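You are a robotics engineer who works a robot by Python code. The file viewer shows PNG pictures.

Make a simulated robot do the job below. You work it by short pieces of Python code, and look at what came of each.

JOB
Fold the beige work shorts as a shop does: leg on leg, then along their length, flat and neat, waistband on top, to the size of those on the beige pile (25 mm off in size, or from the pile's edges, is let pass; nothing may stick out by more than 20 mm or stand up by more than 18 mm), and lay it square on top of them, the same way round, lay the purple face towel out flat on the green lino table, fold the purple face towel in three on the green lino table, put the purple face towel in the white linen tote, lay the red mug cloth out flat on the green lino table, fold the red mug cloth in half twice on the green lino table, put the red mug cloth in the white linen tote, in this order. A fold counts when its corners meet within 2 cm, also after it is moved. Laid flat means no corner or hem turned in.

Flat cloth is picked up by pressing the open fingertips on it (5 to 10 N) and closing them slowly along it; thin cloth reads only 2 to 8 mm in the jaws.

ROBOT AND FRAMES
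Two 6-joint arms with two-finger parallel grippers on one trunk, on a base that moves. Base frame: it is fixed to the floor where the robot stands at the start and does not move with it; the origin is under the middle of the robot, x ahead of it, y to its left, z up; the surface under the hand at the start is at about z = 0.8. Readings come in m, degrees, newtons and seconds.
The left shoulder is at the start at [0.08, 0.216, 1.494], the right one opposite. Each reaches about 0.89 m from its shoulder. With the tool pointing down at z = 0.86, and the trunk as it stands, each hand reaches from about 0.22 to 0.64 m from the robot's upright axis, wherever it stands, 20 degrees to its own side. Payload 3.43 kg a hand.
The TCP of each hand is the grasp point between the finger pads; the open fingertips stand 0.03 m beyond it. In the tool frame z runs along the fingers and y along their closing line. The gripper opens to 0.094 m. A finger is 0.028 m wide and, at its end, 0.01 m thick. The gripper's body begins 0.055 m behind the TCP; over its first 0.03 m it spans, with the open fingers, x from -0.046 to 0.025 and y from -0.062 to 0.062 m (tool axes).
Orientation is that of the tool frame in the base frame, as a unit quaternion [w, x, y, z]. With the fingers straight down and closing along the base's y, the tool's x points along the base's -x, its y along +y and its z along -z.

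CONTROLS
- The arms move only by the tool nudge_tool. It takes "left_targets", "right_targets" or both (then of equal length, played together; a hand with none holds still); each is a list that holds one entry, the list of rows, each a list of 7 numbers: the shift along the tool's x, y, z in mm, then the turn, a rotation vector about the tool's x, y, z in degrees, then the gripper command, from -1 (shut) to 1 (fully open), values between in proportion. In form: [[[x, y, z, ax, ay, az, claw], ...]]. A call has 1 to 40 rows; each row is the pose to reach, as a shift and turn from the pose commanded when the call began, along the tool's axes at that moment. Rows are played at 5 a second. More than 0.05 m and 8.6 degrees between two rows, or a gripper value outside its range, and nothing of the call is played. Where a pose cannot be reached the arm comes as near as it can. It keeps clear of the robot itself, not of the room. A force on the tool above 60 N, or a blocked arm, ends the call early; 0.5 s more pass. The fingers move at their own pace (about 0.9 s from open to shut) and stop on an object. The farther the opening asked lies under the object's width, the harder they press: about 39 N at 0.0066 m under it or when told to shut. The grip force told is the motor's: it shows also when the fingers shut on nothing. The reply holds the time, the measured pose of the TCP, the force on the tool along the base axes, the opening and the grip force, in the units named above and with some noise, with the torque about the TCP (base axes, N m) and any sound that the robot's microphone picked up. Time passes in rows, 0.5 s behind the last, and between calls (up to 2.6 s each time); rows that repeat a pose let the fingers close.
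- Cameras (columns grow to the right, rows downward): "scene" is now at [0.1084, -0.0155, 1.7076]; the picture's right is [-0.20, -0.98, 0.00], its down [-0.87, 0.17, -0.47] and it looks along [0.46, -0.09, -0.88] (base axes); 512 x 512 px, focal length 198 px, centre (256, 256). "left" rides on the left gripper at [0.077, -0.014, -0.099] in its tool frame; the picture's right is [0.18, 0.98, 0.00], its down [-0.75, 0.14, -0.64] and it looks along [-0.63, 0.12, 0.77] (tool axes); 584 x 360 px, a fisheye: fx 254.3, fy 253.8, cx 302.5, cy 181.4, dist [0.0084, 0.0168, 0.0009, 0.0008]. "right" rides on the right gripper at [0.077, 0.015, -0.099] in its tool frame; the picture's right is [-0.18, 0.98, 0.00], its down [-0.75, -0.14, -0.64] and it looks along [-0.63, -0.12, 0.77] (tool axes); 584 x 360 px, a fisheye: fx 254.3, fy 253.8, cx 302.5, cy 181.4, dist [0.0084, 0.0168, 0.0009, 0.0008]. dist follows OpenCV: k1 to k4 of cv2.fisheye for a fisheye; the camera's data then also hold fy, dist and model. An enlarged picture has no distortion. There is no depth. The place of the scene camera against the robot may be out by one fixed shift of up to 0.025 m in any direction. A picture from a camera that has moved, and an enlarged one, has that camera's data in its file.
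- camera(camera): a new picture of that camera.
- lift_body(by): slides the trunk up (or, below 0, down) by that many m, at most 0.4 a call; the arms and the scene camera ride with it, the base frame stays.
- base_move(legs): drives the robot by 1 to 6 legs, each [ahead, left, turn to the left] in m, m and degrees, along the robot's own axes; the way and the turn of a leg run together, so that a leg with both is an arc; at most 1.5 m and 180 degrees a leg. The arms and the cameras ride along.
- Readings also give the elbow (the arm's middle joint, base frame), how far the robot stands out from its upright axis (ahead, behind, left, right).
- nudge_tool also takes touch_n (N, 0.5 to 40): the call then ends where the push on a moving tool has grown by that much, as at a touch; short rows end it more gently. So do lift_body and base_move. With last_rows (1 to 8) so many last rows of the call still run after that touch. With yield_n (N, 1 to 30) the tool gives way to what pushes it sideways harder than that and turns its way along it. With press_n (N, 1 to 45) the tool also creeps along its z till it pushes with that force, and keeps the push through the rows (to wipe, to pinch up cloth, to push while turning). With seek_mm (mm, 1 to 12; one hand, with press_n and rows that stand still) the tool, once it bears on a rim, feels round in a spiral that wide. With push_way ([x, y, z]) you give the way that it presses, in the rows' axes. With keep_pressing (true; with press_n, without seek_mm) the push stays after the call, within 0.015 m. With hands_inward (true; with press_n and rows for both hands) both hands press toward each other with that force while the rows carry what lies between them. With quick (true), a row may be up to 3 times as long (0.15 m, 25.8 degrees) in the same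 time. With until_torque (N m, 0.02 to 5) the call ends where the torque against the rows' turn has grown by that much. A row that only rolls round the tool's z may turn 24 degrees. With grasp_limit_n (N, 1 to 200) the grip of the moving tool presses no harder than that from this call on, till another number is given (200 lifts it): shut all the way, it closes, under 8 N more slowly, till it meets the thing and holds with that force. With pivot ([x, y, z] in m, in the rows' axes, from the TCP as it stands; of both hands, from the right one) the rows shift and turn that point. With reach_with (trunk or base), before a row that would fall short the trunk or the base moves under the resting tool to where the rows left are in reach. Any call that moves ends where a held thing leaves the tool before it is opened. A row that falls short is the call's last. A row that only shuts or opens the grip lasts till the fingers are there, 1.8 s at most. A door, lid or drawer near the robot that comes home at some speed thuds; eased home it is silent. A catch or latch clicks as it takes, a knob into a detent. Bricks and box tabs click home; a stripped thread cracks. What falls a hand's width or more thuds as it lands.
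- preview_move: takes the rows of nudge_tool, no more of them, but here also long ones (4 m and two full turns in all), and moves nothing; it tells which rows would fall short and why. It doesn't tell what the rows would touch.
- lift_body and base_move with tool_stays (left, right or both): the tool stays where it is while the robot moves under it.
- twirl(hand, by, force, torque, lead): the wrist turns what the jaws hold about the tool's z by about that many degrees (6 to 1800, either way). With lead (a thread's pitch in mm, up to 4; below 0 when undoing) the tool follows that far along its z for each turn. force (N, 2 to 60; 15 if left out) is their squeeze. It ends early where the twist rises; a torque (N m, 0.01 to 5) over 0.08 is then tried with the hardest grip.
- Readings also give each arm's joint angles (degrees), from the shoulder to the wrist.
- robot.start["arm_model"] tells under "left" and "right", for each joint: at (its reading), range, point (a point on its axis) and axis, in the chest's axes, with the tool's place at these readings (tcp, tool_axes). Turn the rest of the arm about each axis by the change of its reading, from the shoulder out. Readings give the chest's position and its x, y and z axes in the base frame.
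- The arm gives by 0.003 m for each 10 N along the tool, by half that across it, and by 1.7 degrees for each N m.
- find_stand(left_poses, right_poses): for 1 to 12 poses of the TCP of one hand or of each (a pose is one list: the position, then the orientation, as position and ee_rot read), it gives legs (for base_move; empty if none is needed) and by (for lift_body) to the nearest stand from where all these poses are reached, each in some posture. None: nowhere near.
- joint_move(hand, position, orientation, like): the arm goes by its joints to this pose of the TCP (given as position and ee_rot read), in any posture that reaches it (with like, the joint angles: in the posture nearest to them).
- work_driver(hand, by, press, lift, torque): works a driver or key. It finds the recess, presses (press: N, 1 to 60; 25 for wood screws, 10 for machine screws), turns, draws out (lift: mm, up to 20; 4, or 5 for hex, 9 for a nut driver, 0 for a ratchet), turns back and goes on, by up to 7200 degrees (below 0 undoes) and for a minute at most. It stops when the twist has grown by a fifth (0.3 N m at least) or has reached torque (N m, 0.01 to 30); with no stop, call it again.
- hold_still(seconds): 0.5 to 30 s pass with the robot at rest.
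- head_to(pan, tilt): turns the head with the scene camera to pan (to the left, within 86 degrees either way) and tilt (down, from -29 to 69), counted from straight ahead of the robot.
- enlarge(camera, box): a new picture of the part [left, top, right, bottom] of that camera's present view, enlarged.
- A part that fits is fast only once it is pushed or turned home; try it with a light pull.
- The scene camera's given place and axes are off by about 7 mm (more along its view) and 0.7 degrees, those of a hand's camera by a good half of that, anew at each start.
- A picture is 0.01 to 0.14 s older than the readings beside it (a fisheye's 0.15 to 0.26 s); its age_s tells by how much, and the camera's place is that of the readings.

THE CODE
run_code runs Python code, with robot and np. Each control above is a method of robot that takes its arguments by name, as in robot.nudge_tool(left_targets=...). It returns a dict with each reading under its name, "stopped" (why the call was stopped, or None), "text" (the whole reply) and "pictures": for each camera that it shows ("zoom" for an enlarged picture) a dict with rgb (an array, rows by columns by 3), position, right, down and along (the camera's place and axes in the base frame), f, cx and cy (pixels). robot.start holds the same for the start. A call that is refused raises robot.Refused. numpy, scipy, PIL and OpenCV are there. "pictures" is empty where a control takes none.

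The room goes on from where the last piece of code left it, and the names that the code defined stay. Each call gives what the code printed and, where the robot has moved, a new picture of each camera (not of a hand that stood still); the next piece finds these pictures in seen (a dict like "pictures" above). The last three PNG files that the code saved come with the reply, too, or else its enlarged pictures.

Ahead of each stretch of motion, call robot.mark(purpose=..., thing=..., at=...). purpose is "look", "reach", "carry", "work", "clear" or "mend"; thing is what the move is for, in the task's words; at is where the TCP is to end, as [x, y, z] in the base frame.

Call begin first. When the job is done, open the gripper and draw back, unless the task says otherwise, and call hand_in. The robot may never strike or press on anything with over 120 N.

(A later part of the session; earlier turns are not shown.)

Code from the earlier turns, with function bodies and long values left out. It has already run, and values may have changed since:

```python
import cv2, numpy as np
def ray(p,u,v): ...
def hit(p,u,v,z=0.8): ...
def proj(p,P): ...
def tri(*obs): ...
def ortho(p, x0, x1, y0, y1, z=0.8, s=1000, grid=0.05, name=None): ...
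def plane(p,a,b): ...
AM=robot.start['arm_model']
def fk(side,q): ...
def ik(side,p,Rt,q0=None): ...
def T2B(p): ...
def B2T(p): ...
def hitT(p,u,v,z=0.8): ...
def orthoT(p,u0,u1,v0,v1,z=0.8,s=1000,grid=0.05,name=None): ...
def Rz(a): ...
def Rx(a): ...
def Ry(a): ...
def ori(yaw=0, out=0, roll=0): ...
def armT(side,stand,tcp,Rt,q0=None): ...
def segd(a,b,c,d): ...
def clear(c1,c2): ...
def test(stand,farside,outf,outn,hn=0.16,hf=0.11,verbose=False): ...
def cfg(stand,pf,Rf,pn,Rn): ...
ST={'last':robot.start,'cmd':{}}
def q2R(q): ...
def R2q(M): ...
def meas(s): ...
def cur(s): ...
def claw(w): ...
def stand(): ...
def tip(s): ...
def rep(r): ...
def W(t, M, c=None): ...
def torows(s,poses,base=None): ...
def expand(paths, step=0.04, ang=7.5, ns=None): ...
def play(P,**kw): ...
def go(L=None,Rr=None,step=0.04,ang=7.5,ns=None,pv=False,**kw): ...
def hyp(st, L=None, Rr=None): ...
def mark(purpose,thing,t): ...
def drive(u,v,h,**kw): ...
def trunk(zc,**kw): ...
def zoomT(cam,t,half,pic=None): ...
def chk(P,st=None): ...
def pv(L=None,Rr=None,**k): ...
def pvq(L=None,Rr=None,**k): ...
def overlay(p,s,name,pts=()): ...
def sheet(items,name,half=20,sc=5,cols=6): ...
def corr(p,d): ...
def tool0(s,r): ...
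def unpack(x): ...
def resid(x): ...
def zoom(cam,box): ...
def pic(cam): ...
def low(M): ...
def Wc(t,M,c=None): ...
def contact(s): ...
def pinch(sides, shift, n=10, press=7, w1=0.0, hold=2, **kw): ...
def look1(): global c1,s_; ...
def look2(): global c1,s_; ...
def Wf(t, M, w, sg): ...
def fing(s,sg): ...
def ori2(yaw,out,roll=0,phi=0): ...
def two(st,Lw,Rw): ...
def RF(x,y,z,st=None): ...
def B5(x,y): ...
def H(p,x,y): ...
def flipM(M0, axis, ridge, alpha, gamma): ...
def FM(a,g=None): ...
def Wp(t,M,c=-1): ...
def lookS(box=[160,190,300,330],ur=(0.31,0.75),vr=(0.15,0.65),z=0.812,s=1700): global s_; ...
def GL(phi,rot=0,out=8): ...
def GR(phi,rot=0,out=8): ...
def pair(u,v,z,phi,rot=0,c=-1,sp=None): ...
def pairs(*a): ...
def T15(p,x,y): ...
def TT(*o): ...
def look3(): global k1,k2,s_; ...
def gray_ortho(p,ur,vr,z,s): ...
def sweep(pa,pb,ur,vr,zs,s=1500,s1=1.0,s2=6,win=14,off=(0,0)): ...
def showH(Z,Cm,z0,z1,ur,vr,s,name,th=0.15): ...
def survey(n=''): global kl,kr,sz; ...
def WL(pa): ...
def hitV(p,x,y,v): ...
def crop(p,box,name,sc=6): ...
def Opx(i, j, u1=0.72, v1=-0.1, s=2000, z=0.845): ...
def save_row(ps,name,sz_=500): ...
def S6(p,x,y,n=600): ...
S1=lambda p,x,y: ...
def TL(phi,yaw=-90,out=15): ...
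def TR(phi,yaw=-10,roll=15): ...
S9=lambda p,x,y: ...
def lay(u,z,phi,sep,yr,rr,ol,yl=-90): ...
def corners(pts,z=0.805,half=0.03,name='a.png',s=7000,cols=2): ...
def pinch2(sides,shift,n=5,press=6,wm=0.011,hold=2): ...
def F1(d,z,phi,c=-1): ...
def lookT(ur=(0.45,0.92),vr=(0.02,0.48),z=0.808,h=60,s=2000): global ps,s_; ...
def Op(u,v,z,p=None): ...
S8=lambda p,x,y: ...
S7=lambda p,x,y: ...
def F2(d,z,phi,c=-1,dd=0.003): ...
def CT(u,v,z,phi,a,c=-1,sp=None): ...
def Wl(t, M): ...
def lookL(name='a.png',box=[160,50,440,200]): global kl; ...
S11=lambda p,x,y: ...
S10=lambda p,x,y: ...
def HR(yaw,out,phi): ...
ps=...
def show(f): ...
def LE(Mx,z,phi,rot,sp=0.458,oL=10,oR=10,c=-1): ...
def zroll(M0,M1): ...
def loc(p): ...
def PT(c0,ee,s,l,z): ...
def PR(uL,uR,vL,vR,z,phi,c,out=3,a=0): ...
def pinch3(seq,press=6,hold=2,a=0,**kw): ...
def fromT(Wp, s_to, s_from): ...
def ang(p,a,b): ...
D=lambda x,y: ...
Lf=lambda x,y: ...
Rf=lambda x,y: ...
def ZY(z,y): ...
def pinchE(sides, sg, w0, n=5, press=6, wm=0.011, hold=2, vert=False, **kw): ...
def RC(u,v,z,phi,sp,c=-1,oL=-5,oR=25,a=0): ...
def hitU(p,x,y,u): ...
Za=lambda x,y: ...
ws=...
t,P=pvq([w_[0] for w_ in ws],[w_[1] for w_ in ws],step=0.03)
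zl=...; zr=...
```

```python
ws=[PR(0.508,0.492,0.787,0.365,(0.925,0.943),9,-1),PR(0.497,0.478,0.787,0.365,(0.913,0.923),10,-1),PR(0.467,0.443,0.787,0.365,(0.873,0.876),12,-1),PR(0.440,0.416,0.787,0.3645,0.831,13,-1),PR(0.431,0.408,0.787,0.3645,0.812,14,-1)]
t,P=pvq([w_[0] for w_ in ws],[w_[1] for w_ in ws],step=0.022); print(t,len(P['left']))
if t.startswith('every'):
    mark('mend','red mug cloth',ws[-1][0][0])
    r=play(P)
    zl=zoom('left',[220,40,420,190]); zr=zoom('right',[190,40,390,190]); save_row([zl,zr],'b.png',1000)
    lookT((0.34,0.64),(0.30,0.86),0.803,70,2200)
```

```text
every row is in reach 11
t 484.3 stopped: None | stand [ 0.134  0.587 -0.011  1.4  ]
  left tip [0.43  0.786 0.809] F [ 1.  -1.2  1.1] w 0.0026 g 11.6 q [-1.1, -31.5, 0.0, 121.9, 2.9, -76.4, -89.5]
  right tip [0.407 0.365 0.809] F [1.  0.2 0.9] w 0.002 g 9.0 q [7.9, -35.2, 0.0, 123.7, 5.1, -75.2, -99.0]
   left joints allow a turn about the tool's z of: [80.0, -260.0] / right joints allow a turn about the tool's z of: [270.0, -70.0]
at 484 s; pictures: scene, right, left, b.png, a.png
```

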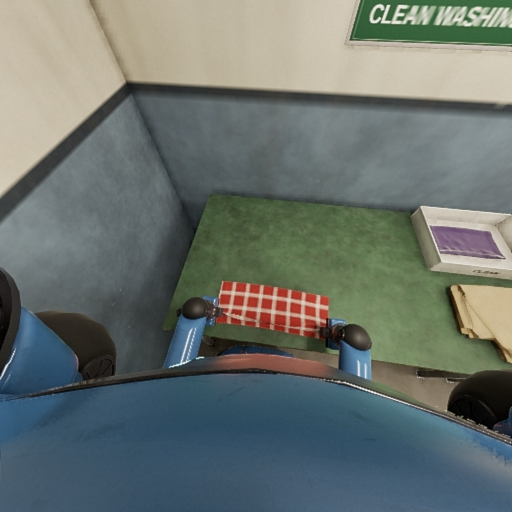

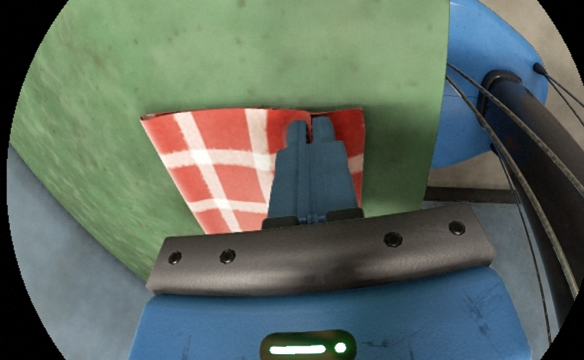

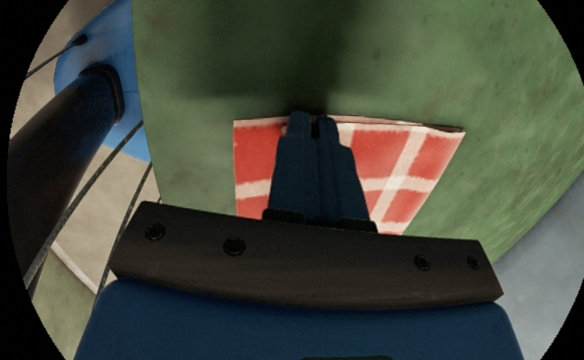

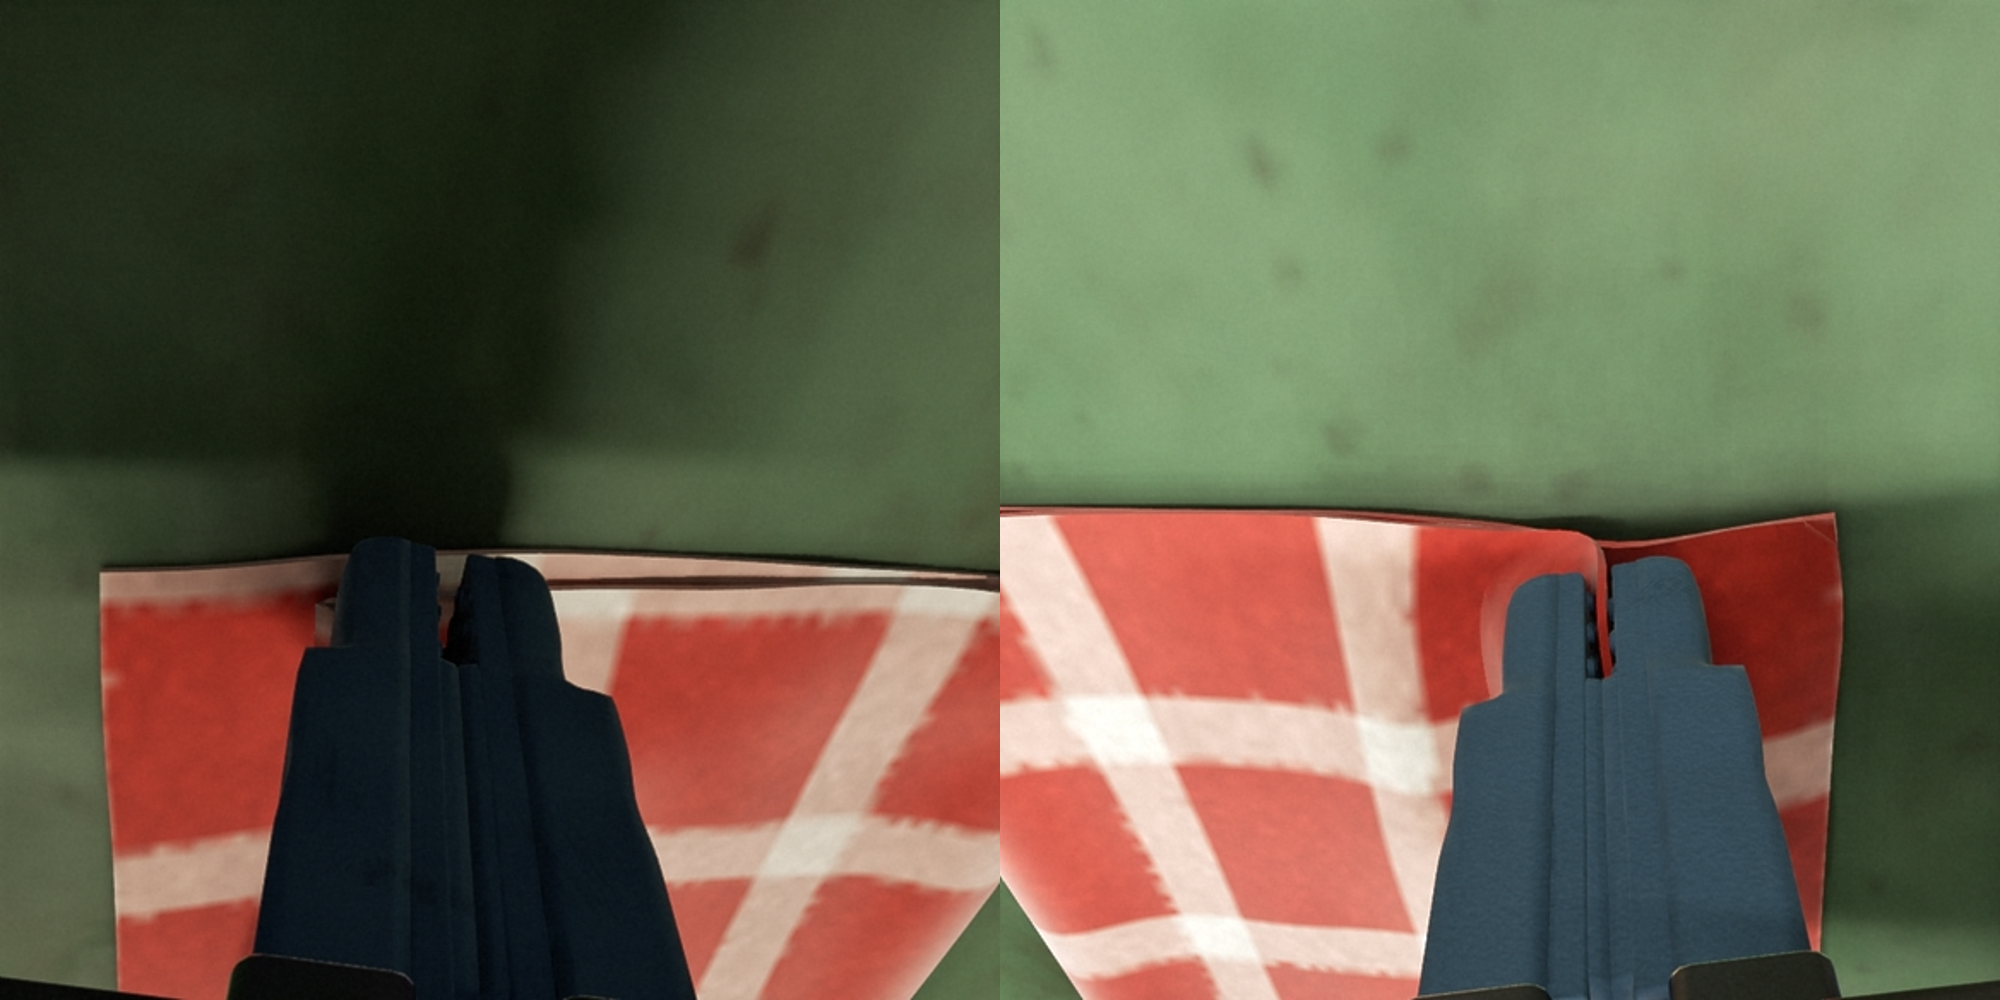

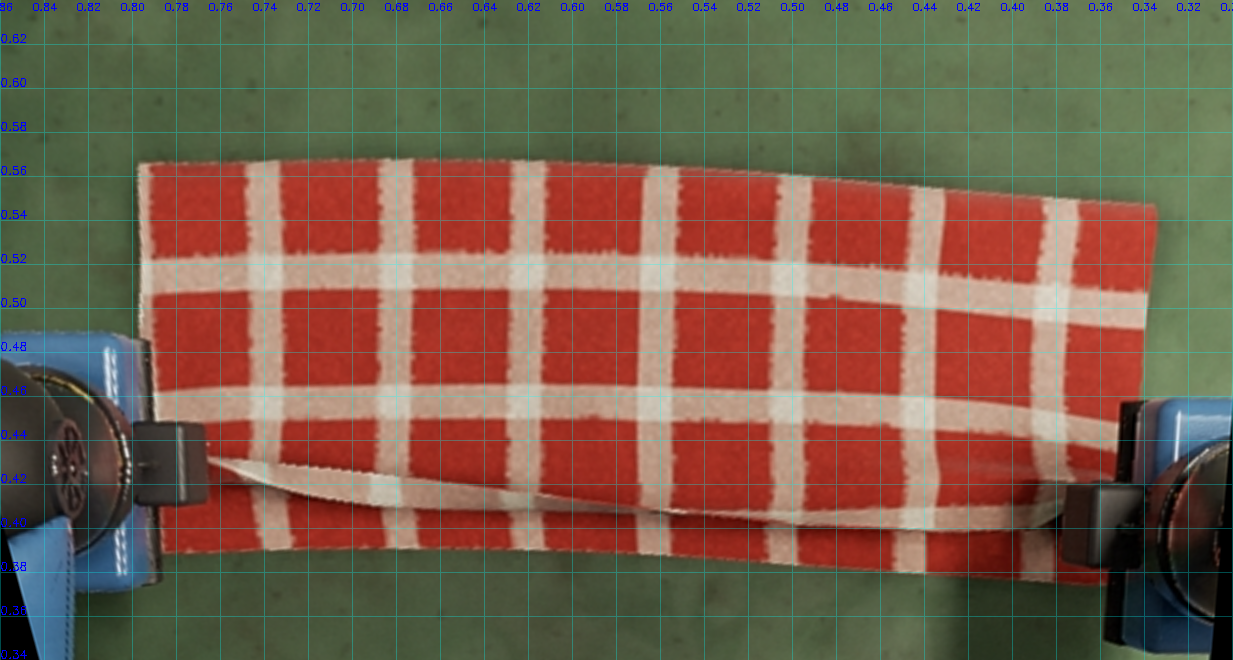

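```python
w=claw(0.03)
ws=[PR(0.424,0.394,0.7875,0.3645,0.810,3,w)]*2
t,P=pvq([w_[0] for w_ in ws],[w_[1] for w_ in ws],ns=[2,1]); print(t,len(P['left']))
mark('clear','red mug cloth',ws[-1][0][0])
r=play(P)
zl=zoom('left',[230,70,390,190]); zr=zoom('right',[220,70,380,190]); save_row([zl,zr],'b.png',1000)
lookT((0.34,0.64),(0.30,0.86),0.803,70,2200)
```

```text
every row is in reach 3
t 485.4 stopped: None | stand [ 0.134  0.587 -0.011  1.4  ]
  left tip [0.423 0.787 0.808] F [1.  0.2 0.4] w 0.0294 g 0.1 q [-1.1, -25.2, 0.0, 119.3, 2.8, -91.4, -88.8]
  right tip [0.393 0.365 0.808] F [1.5 1.1 1.3] w 0.03 g 0.0 q [6.2, -30.3, 0.0, 122.2, 3.2, -89.1, -96.4]
   left joints allow a turn about the tool's z of: [80.0, -260.0] / right joints allow a turn about the tool's z of: [260.0, -70.0]
at 485 s; pictures: scene, right, left, b.png, a.png
```

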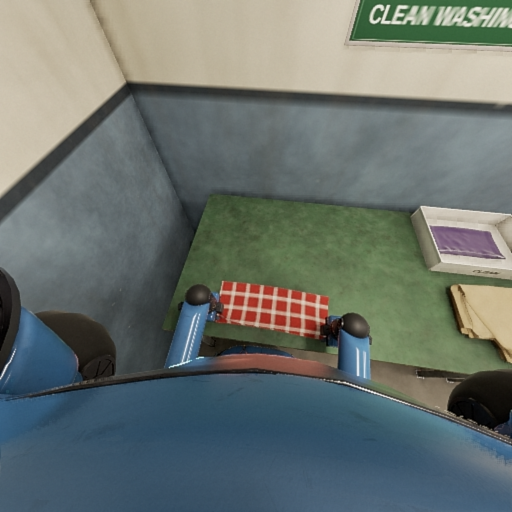

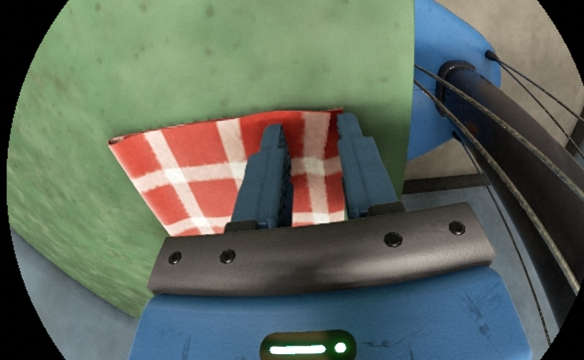

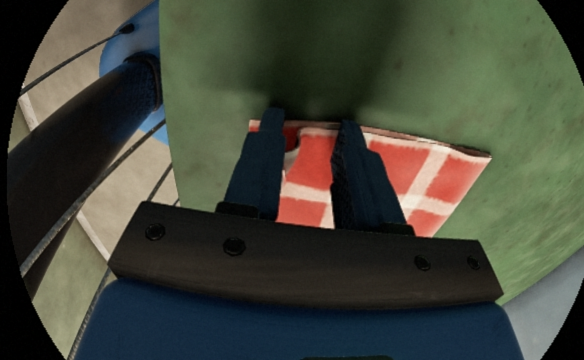

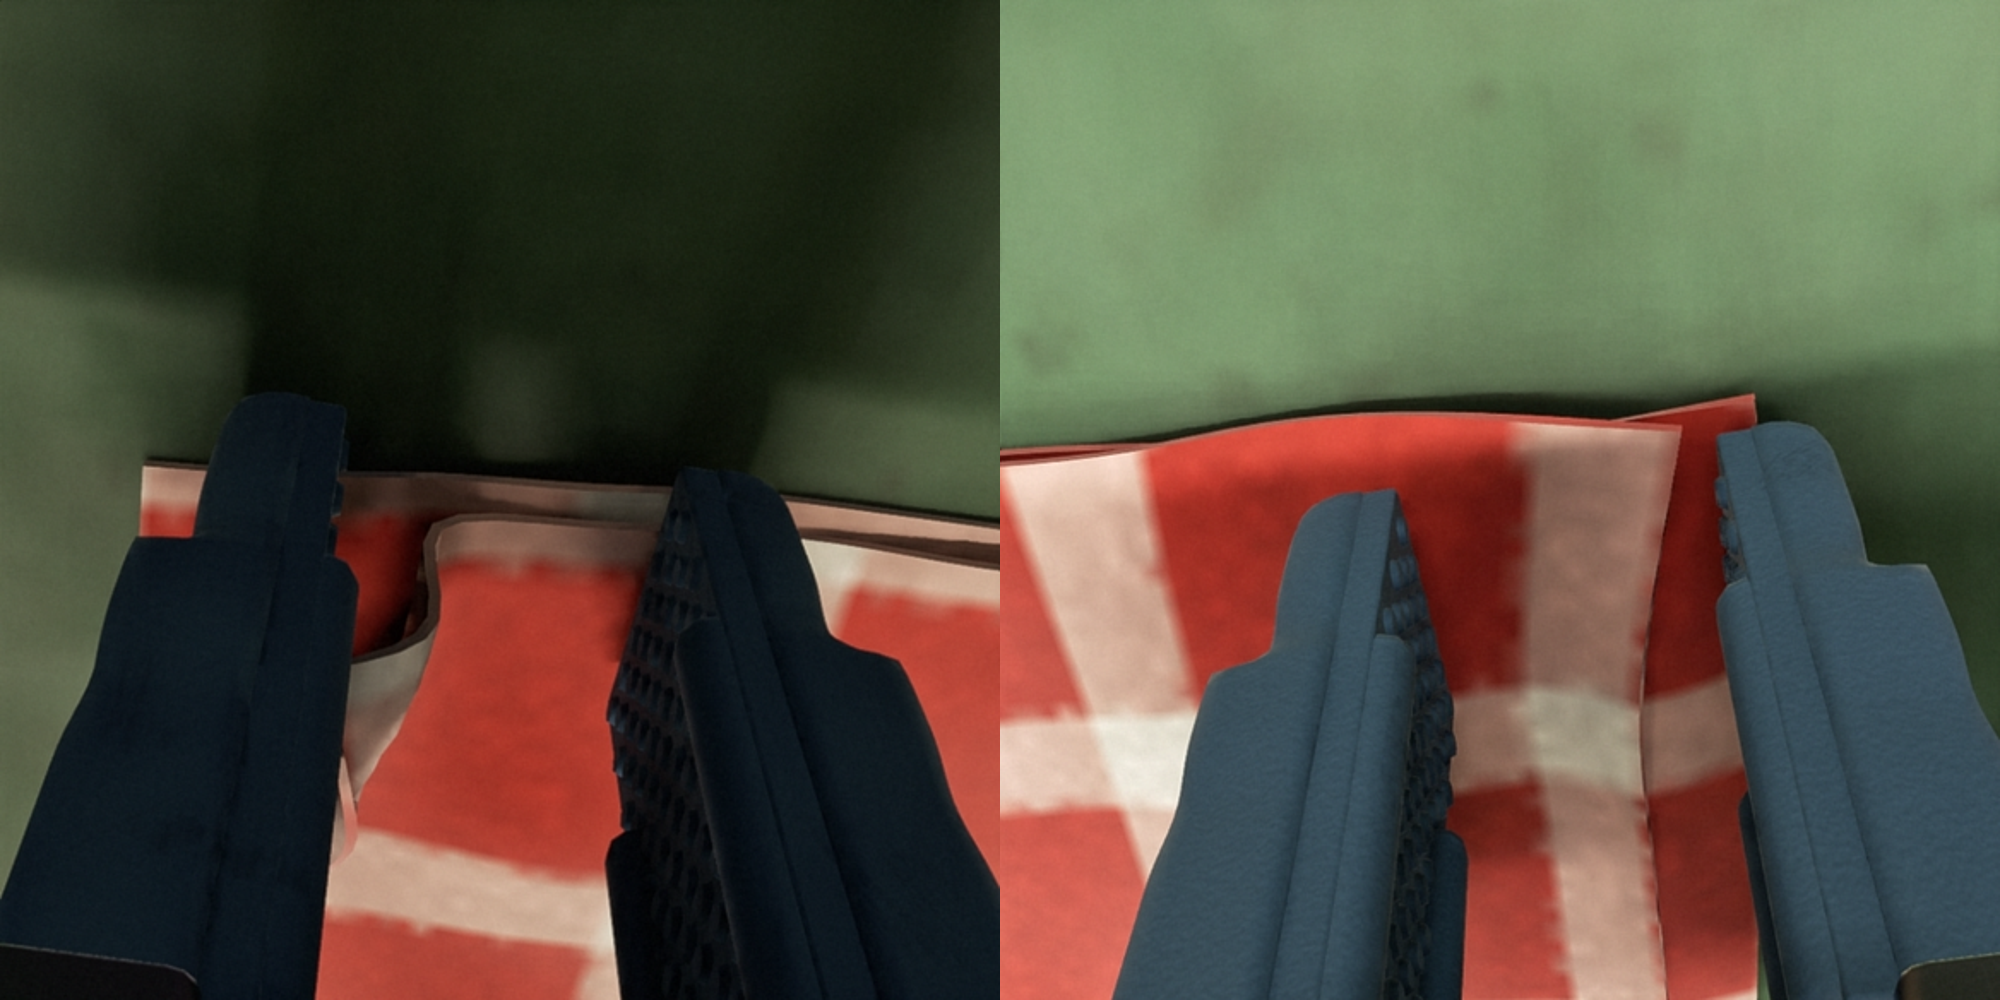

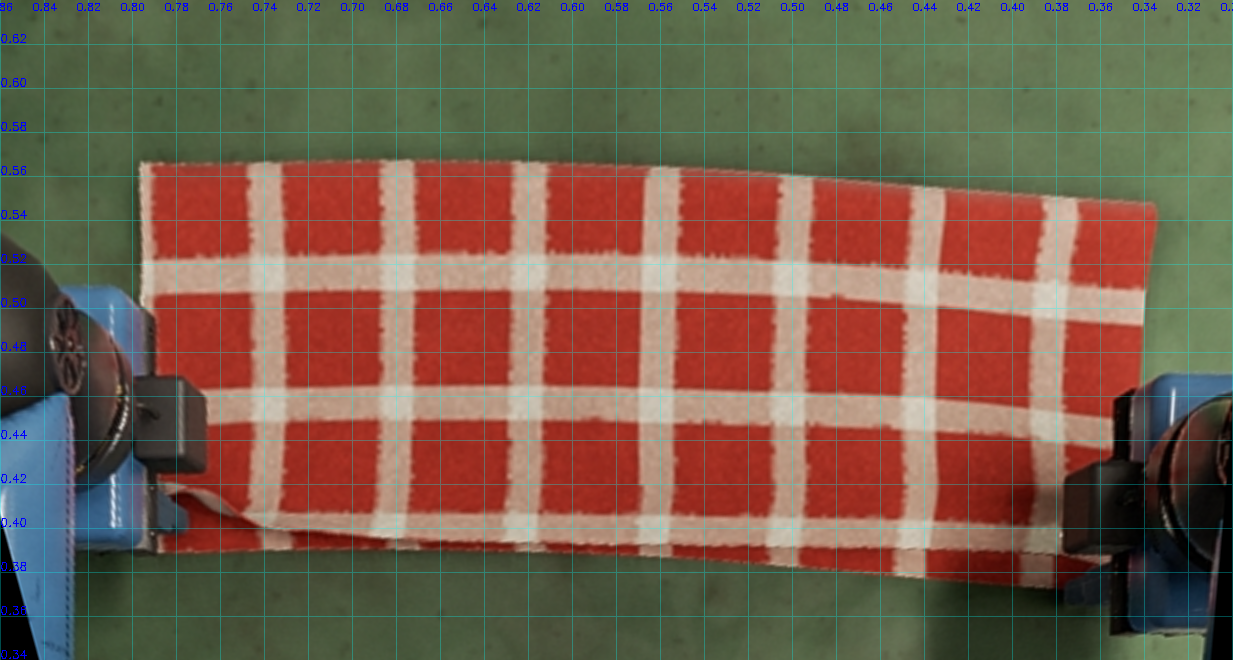

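```python
ws=[PR(0.390,0.370,0.7875,0.3645,(0.809,0.8075),2,w),PR(0.386,0.368,0.7875,0.3645,0.828,3,w)]
t,P=pvq([w_[0] for w_ in ws],[w_[1] for w_ in ws],ns=[4,1]); print(t,len(P['left']))
if t.startswith('every'):
    mark('work','red mug cloth',ws[-1][0][0])
    r=play(P)
    zl=zoom('left',[270,60,430,180]); zr=zoom('right',[190,60,350,180]); save_row([zl,zr],'b.png',1000)
    lookT((0.34,0.64),(0.30,0.86),0.803,70,2200)
```

```text
every row is in reach 5
t 486.7 stopped: None | stand [ 0.134  0.587 -0.011  1.4  ]
  left tip [0.385 0.786 0.825] F [-1.7 -1.5 -1.9] w 0.0294 g 0.0 q [-1.5, -31.9, 0.0, 126.2, 2.8, -91.5, -88.4]
  right tip [0.366 0.365 0.826] F [ 1.7  1.2 -1.6] w 0.03 g 0.0 q [7.2, -35.0, 0.0, 127.7, 3.2, -90.1, -97.3]
   left joints allow a turn about the tool's z of: [80.0, -260.0] / right joints allow a turn about the tool's z of: [270.0, -70.0]
at 487 s; pictures: scene, right, left, b.png, a.png
```

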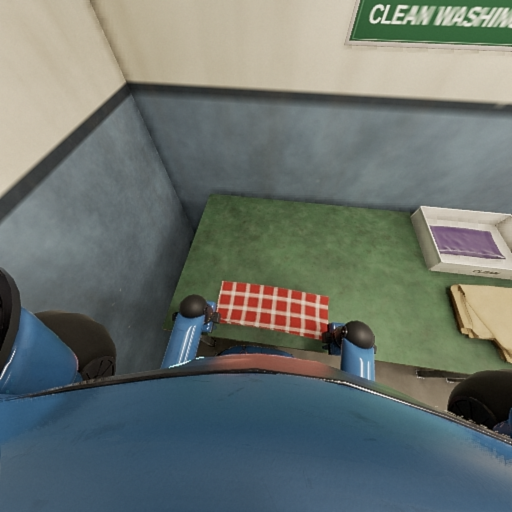

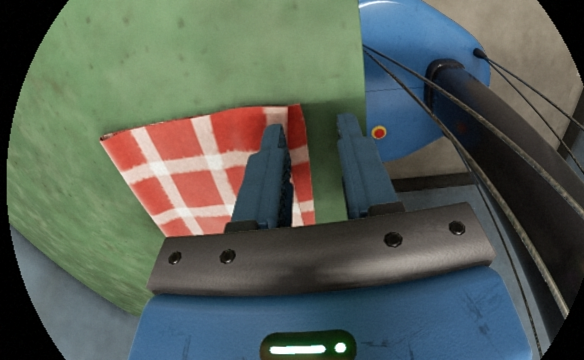

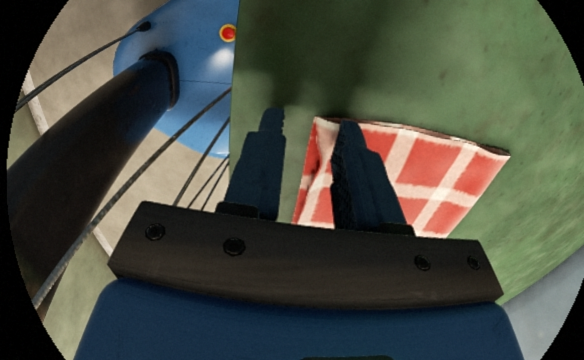

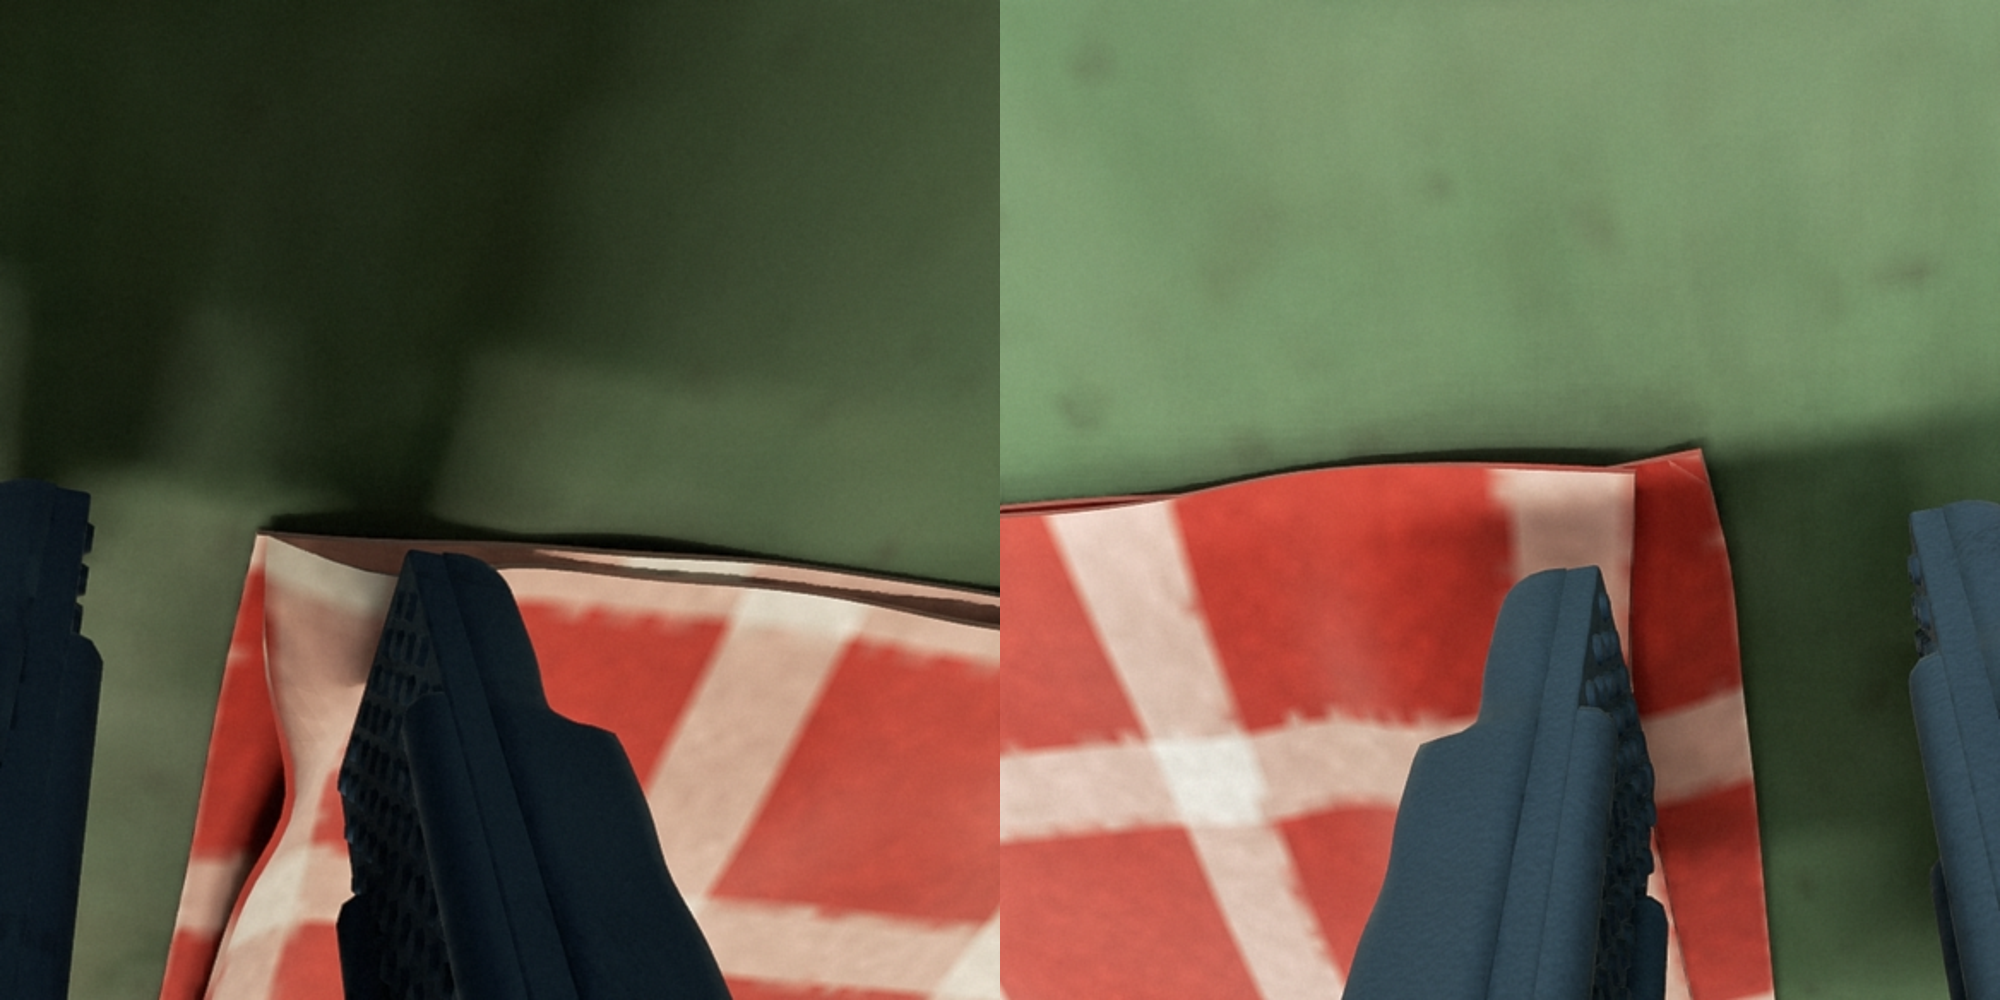

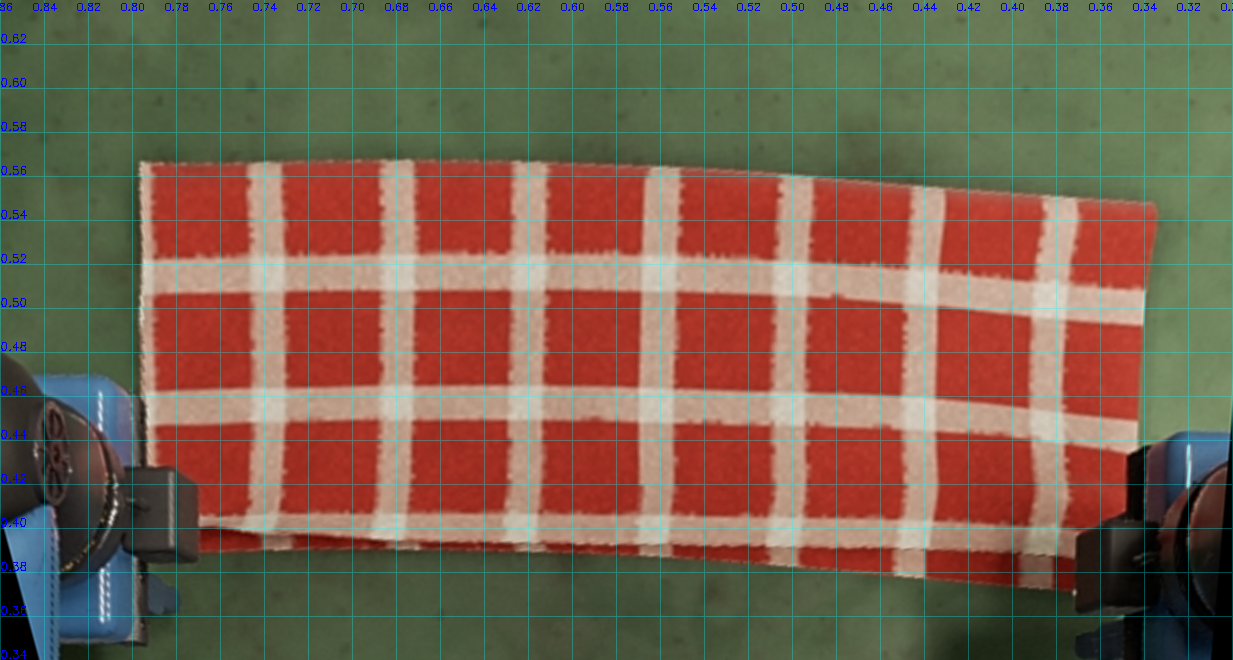

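```python
print('B',hitT(*S6(zl,259,533,1000),0.802),'A',hitT(*S6(zr,702,451,1000),0.802),'C',hitT(*S6(zr,635,471,1000),0.804))
def XF(pL,pR,z,phi,c,a=90,out=9):
    zL,zR=(z if np.ndim(z) else (z,z))
    return Wc(np.array([pL[0],pL[1],zL]),GL(phi,a,out),c),Wc(np.array([pR[0],pR[1],zR]),GR(phi,a,out),c)
keys=[((0.395,0.781),(0.56,0.783),0.802,-3,90),((0.39,0.575),(0.555,0.565),0.98,8,88),((0.385,0.38),(0.548,0.365),0.812,14,85),((0.385,0.335),(0.548,0.32),0.812,2,85)]
for s2 in [(0.08,0.33,45,1.40),(0.08,0.36,45,1.40),(0.06,0.36,45,1.40),(0.08,0.40,40,1.40),(0.04,0.33,45,1.40)]:
    print(s2)
    for pL,pR,z,phi,a in keys: two(np.array(s2),*XF(pL,pR,z,phi,0,a))
    two(np.array(s2),*PR(0.40,0.39,0.552,0.366,0.805,10,0,6))
```

```text
B [0.39  0.789 0.802] A [0.373 0.353 0.802] C [0.38  0.353 0.804]
(0.08, 0.33, 45, 1.4)
L [-12.  18.  73.   7. -85. -33.] 0.0 R [ -17.   53.   12.    7.  -66. -120.] 34.6 clear 0.054 elb 1.07
L [ -44.   10.  116.   -8. -115.   -8.] 6.5 R [  -1.   11.  112.   15. -115. -125.] 30.7 clear 0.063 elb 1.05
L [-75.  12.  82. -16. -92.  23.] 0.0 R [  30.  -11.  108.   16. -101. -159.] 0.0 clear -0.027 elb 1.05
L [-74.  12.  83.  -5. -88.  24.] 0.0 R [  30.  -10.  109.    5. -106. -159.] 0.0 clear -0.025 elb 1.05
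L [-39.   3.  92.   7. -86. -96.] 0.0 R [-16. -38. 124.  -6. -77. -29.] 0.0 clear 0.105 elb 1.04
(0.08, 0.36, 45, 1.4)
L [-15.  15.  77.   7. -86. -30.] 0.0 R [ -16.   53.   12.    7.  -69. -121.] 17.8 clear 0.059 elb 1.06
L [ -49.   10.  116.   -9. -115.   -4.] 8.1 R [   2.    7.  116.   15. -115. -128.] 35.9 clear 0.056 elb 1.05
L [-78.  14.  79. -17. -92.  26.] 0.0 R [  36.  -12.  109.   16. -102. -165.] 0.0 clear -0.047 elb 1.06
L [-77.  15.  80.  -6. -87.  27.] 0.0 R [  36.  -11.  109.    4. -106. -165.] 0.0 clear -0.045 elb 1.06
L [-44.   3.  93.   6. -86. -92.] 0.0 R [ -7. -42. 126.  -4. -73. -38.] 0.0 clear 0.105 elb 1.04
(0.06, 0.36, 45, 1.4)
L [-16.  18.  73.   7. -85. -29.] 0.0 R [ -15.   53.   13.    6.  -68. -123.] 24.1 clear 0.056 elb 1.07
L [ -49.   13.  112.   -9. -115.   -4.] 4.6 R [   4.   10.  113.   15. -115. -130.] 35.2 clear 0.051 elb 1.06
L [-77.  17.  75. -16. -90.  25.] 0.0 R [  37.   -9.  106.   16. -103. -165.] 0.0 clear -0.049 elb 1.07
L [-76.  18.  75.  -6. -86.  26.] 0.0 R [  36.   -8.  107.    4. -107. -166.] 0.0 clear -0.047 elb 1.07
L [-44.   6.  89.   6. -85. -92.] 0.0 R [  1. -39. 125.  -3. -74. -46.] 0.0 clear 0.105 elb 1.04
(0.08, 0.4, 40, 1.4)
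L [-14.   9.  86.   7. -88. -25.] 0.0 R [ -19.   52.   12.    6.  -71. -123.] 8.6 clear 0.062 elb 1.05
L [ -51.    7.  119.  -11. -115.    3.] 13.0 R [   1.    6.  118.   15. -115. -131.] 39.1 clear 0.051 elb 1.05
L [-79.  17.  75. -17. -92.  33.] 0.0 R [  36.  -11.  108.   16. -103. -169.] 0.0 clear -0.063 elb 1.06
L [-79.  17.  77.  -7. -87.  34.] 0.0 R [  35.  -10.  109.    4. -107. -170.] 0.0 clear -0.061 elb 1.06
L [-46.   0.  96.   5. -86. -84.] 0.0 R [  1. -43. 126.  -2. -71. -52.] 0.0 clear 0.105 elb 1.04
(0.04, 0.33, 45, 1.4)
L [-14.  24.  64.   7. -82. -31.] 0.0 R [ -14.   54.   12.    6.  -65. -123.] 47.2 clear 0.049 elb 1.08
L [ -44.   17.  108.   -8. -115.   -7.] 0.0 R [   3.   16.  105.   15. -115. -129.] 27.9 clear 0.053 elb 1.06
L [-72.  18.  74. -16. -89.  21.] 0.0 R [  32.   -5.  102.   16. -101. -161.] 0.0 clear -0.033 elb 1.07
L [-72.  18.  75.  -5. -85.  22.] 0.0 R [  32.   -4.  103.    5. -106. -161.] 0.0 clear -0.031 elb 1.07
L [-40.  10.  84.   7. -85. -96.] 0.0 R [ -2. -34. 123.  -3. -78. -43.] 0.0 clear 0.105 elb 1.05
at 487 s; pictures: none, as the robot has not moved
```

```python
a=armT('left',stand(),*cur('left')); print(len(a),[type(x) for x in a]); print(a[0],a[1])
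import time
def ev(st,Lw,Rw):
    a=armT('left',st,Lw[0],Lw[1]); b=armT('right',st,Rw[0],Rw[1])
    return a,b,clear(a[2],b[2])
t0=time.time(); x=ev(np.array([0.1,0.4,30,1.4]),*XF((0.395,0.781),(0.56,0.783),0.802,-3,0)); print(time.time()-t0,x[2],x[0][1],x[1][1])
```

```text
3 [<class 'numpy.ndarray'>, <class 'numpy.float64'>, <class 'list'>]
[ -0.878 -31.759   0.    126.556   2.961 -91.767 -89.017] 8.25544626217901e-10
0.03365612030029297 0.05539370746936423 1.7190396524204705e-13 27.468999250297188
at 487 s; pictures: none, as the robot has not moved
```

```python
import time
print(stand(), tip('left'), tip('right'))
lookT((0.3,0.75),(0.2,0.95),0.803,None,1400) if False else None
```

```text
[ 0.134  0.587 -0.011  1.4  ] [0.385 0.786 0.825] [0.366 0.365 0.826]
at 487 s; pictures: none, as the robot has not moved
```

```python
lookT((0.30,0.70),(0.25,0.90),0.803,90,1600)
import PIL.Image as I
I.fromarray(ps['rgb']).resize((1024,1024)).save('b.png')
```

```text
at 487 s; pictures: a.png, b.png
```

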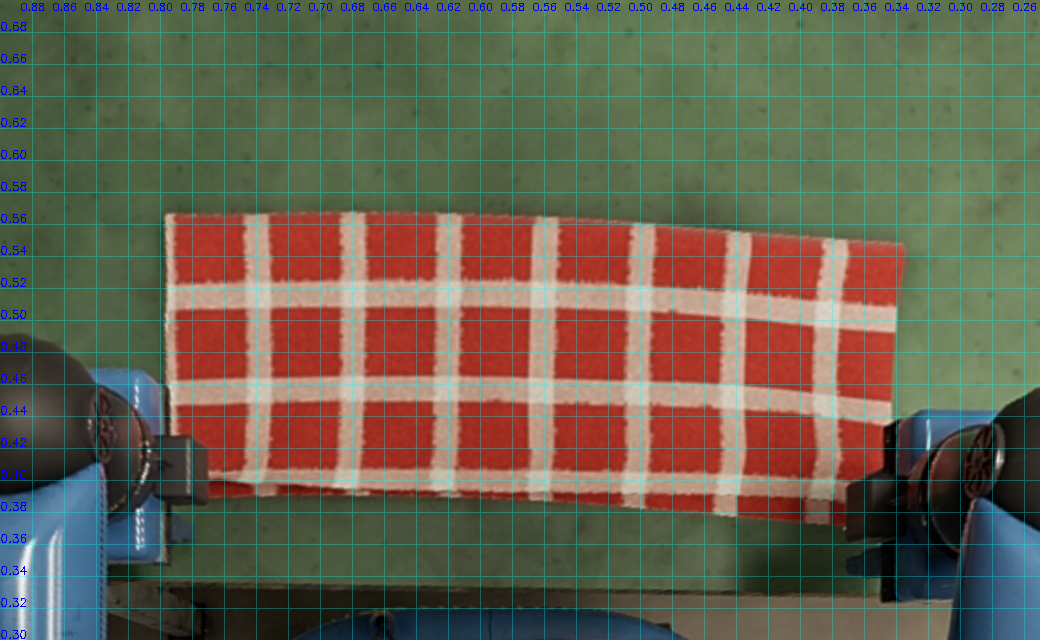

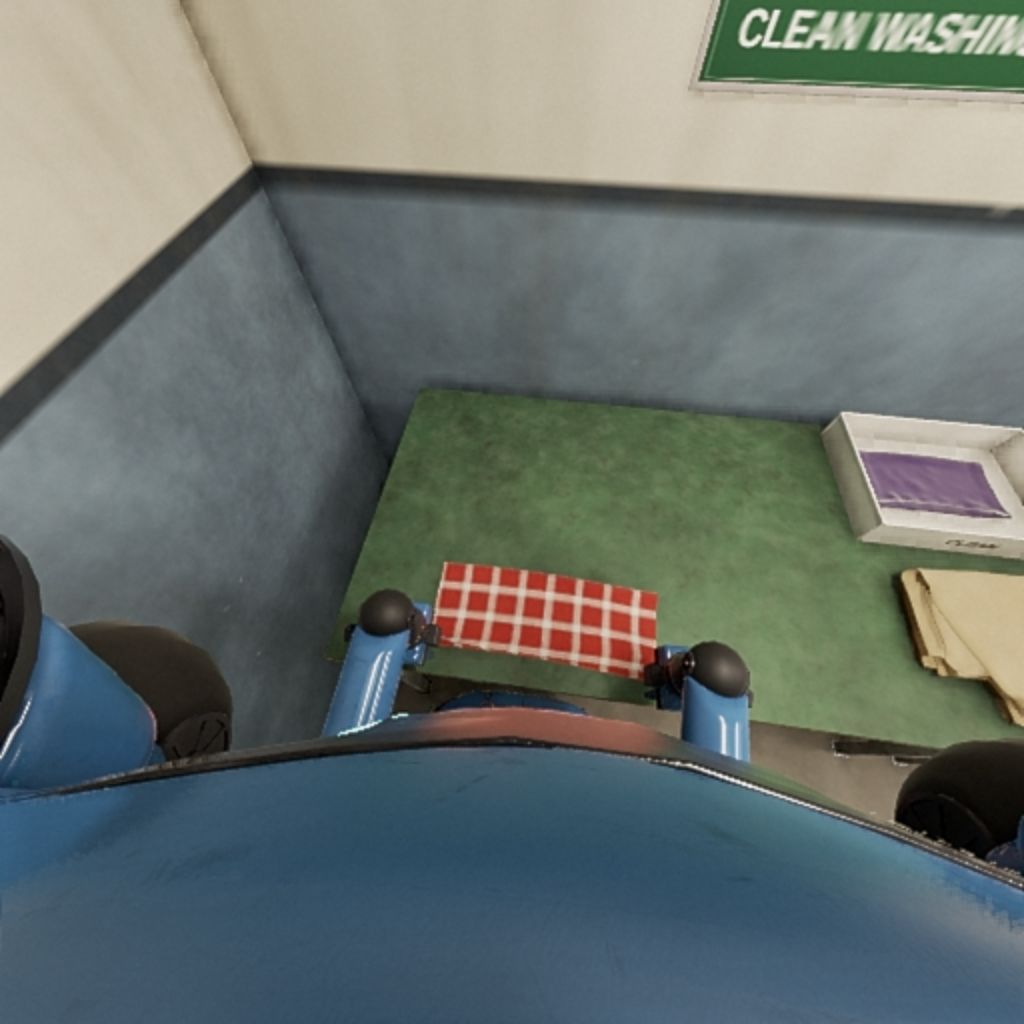

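```python
def XF2(pN,pF,z,phi,c,mode,out=9,yaw=0):
    # mode +1: left near, right far; -1: left far, right near.  phi>0: fingers point to +v
    if mode>0: return Wc(np.array([*pN,z]),GL(phi,90+yaw,out),c),Wc(np.array([*pF,z]),GR(phi,90+yaw,out),c)
    return Wc(np.array([*pF,z]),GL(-phi,-90+yaw,out),c),Wc(np.array([*pN,z]),GR(-phi,-90+yaw,out),c)
t0=time.time()
def okp(st,Lw,Rw):
    a,b,c=ev(st,Lw,Rw)
    good=a[1]<0.5 and b[1]<0.5 and min(a[0][3],b[0][3])>25 and max(a[0][3],b[0][3])<144 and max(abs(a[0][5]),abs(b[0][5]))<112
    return good,c,a,b
for mode in (1,):
  for h,ub in ((0,0.134),(0,0.06),(15,0.11),(30,0.10),(45,0.09)):
    for zc in (1.40,):
        for z,phi in ((0.80,0),(0.97,20)):
            s=''
            for dv in np.arange(-0.15,0.46,0.05):
                g,c,a,b=okp((ub,0,h,zc),*XF2((0.40,dv),(0.55,dv),z,phi,0,mode))
                s+=' %4d'%(c*1000) if g else '    x'
            print(mode,h,ub,zc,z,s)
print(np.arange(-0.15,0.46,0.05).round(2),time.time()-t0)
print(AM['left']['range'],AM['right']['range'])
print(ST['last']['text'][:1500])
```

```text
1 0 0.134 1.4 0.8   -61  -36  -13    3   19   33   44   50    x    x    x    x    x
1 0 0.134 1.4 0.97     x    x    x    x    x    x    x    x    x    x    x    x    x
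1 0 0.06 1.4 0.8   -65  -44  -23   -6    8   24   42    x    x    x    x    x    x
1 0 0.06 1.4 0.97     x    x    x    x    x    x    x    x    x    x    x    x    x
1 15 0.11 1.4 0.8     x  -46  -20    0   16   31   43   50   50    x    x    x    x
1 15 0.11 1.4 0.97     x    x    x    x    x    x    x    x    x    x   50   50    x
1 30 0.1 1.4 0.8     x  -66  -35   -9   10   27   41   50   50   50    x    x    x
1 30 0.1 1.4 0.97     x    x    x    x    x    x    x    x    x    x   50   50   50
1 45 0.09 1.4 0.8     x    x  -64  -31   -4   15   33   45   50   50   50   50    x
1 45 0.09 1.4 0.97     x    x    x    x    x    x    x    x    x   50   50   50   50
[-0.15 -0.1  -0.05  0.    0.05  0.1   0.15  0.2   0.25  0.3   0.35  0.4
  0.45] 3.7296814918518066
[[-107.0, 107.0], [-66.0, 124.0], [0.0, 0.0], [2.0, 147.0], [-164.0, 164.0], [-115.0, 115.0], [-172.0, 172.0]] [[-107.0, 107.0], [-66.0, 124.0], [0.0, 0.0], [2.0, 147.0], [-164.0, 164.0], [-115.0, 115.0], [-172.0, 172.0]]
clock: 486.7
left_position: [0.6244, 0.6146, 0.8553]
left_ee_rot: [0.035, 0.817, 0.576, -0.007]
left_force: [-2.1, -0.8, -1.9]
left_ft_torque: [0.18, -0.17, -0.08]
left_gripper_width: 0.0294
left_grip_force: 0.0
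left_joint angles: [-1.5, -31.9, 0.0, 126.2, 2.8, -91.5, -88.4]
left_elbow: [0.321, 0.742, 1.073]
right_position: [0.4652, 0.221, 0.8556]
right_ee_rot: [0.036, -0.578, 0.815, -0.007]
right_force: [2.0, 0.6, -1.6]
right_ft_torque: [0.01, 0.17, 0.02]
right_gripper_width: 0.03
right_grip_force: 0.0
right_joint angles: [7.2, -35.0, 0.0, 127.7, 3.2, -90.1, -97.3]
right_elbow: [0.167, 0.358, 1.082]
left joints allow a turn about the tool's z of: [80.0, -260.0]
right joints allow a turn about the tool's z of: [270.0, -70.0]
trunk travel left (down, up): [-0.732, 0.108]
robot x, y, heading: [0.3221, 0.508, -19.3]
stands out: [0.3, 0.37, 0.37, 0.37]
chest position: [0.3219, 0.5084, 1.4001]
chest axes: [[0.9426, -0.334, 0.0006], [0.334, 0.9426, -0.0001], [-0.0006, 0.0003, 1.0]]
head pan, tilt: [8.0, 60.0]
at 487 s; pictures: none, as the robot has not moved
```

```python
DV=np.arange(0.0,0.46,0.05)
print(' '*26,' '.join('%4d'%(d*1000) for d in DV))
for h,ub in ((15,0.11),(30,0.10),(45,0.09)):
    for zc in (1.36,1.42,1.48):
        for z,phi in ((0.80,0),(0.90,10),(0.97,20),(0.97,30)):
            s=''
            for dv in DV:
                g,c,a,b=okp((ub,0,h,zc),*XF2((0.39,dv),(0.56,dv),z,phi,0,1,out=4))
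                s+=' %4d'%(c*1000) if g else '    x'
            print('%3d %.2f %.2f z%.2f ph%2d '%(h,ub,zc,z,phi),s)
```

```text
0   50  100  150  200  250  300  350  400  450
 15 0.11 1.36 z0.80 ph 0     -9    7   18   28   37   44   50    x    x    x
 15 0.11 1.36 z0.90 ph10      x    x    x    x    x    x    x    x    x    x
 15 0.11 1.36 z0.97 ph20      x    x    x    x    x    x    x    x    x    x
 15 0.11 1.36 z0.97 ph30      x    x    x    x    x    x    x    x    x   51
 15 0.11 1.42 z0.80 ph 0     -8    8   20   30   39   48    x    x    x    x
 15 0.11 1.42 z0.90 ph10      x    x    x   22   31   38   45   50    x    x
 15 0.11 1.42 z0.97 ph20      x    x    x    x    x    x    x    x   50    x
 15 0.11 1.42 z0.97 ph30      x    x    x    x    x    x    x   42   47   51
 15 0.11 1.48 z0.80 ph 0      0   14   26   37   48    x    x    x    x    x
 15 0.11 1.48 z0.90 ph10    -24   -5   10   21   30   39   47    x    x    x
 15 0.11 1.48 z0.97 ph20      x    x    x    x    x   33   40   46   51    x
 15 0.11 1.48 z0.97 ph30      x    x    x    x    x   26   34   41   48    x
 30 0.10 1.36 z0.80 ph 0    -18    1   16   27   36   45   50   54    x    x
 30 0.10 1.36 z0.90 ph10      x    x    x    x    x    x    x    x    x   54
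 30 0.10 1.36 z0.97 ph20      x    x    x    x    x    x    x    x    x    x
 30 0.10 1.36 z0.97 ph30      x    x    x    x    x    x    x    x    x   53
 30 0.10 1.42 z0.80 ph 0    -17    3   17   28   38   46   52    x    x    x
 30 0.10 1.42 z0.90 ph10    -31   -9    8   20   31   39   46   50   54    x
 30 0.10 1.42 z0.97 ph20      x    x    x    x    x    x    x    x   52   54
 30 0.10 1.42 z0.97 ph30      x    x    x    x    x    x    x   45   49   52
 30 0.10 1.48 z0.80 ph 0     -8    9   22   33   43   51    x    x    x    x
 30 0.10 1.48 z0.90 ph10    -36  -13    6   19   29   38   46   51   54    x
 30 0.10 1.48 z0.97 ph20      x    x    x    x   24   33   41   47   51   54
 30 0.10 1.48 z0.97 ph30      x    x    x    x    x   25   34   42   48   52
 45 0.09 1.36 z0.80 ph 0    -38  -13    7   20   31   41   48   52   54    x
 45 0.09 1.36 z0.90 ph10      x    x    x    x    x    x    x   50   53   54
 45 0.09 1.36 z0.97 ph20      x    x    x    x    x    x    x    x    x    x
 45 0.09 1.36 z0.97 ph30      x    x    x    x    x    x    x    x    x   54
 45 0.09 1.42 z0.80 ph 0    -36  -12    8   21   33   42   49   54    x    x
 45 0.09 1.42 z0.90 ph10    -54  -28   -4   13   25   35   44   49   53   54
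 45 0.09 1.42 z0.97 ph20      x    x    x    x    x    x    x   48   52   54
 45 0.09 1.42 z0.97 ph30      x    x    x    x    x    x   35   43   48   52
 45 0.09 1.48 z0.80 ph 0    -24   -4   13   26   37   46   53    x    x    x
 45 0.09 1.48 z0.90 ph10    -59  -32   -8   11   23   34   43   49   54   54
 45 0.09 1.48 z0.97 ph20    -70  -44  -19    2   17   29   38   45   50   54
 45 0.09 1.48 z0.97 ph30      x    x  -39  -16    5   19   30   39   47   51
at 487 s; pictures: none, as the robot has not moved
```

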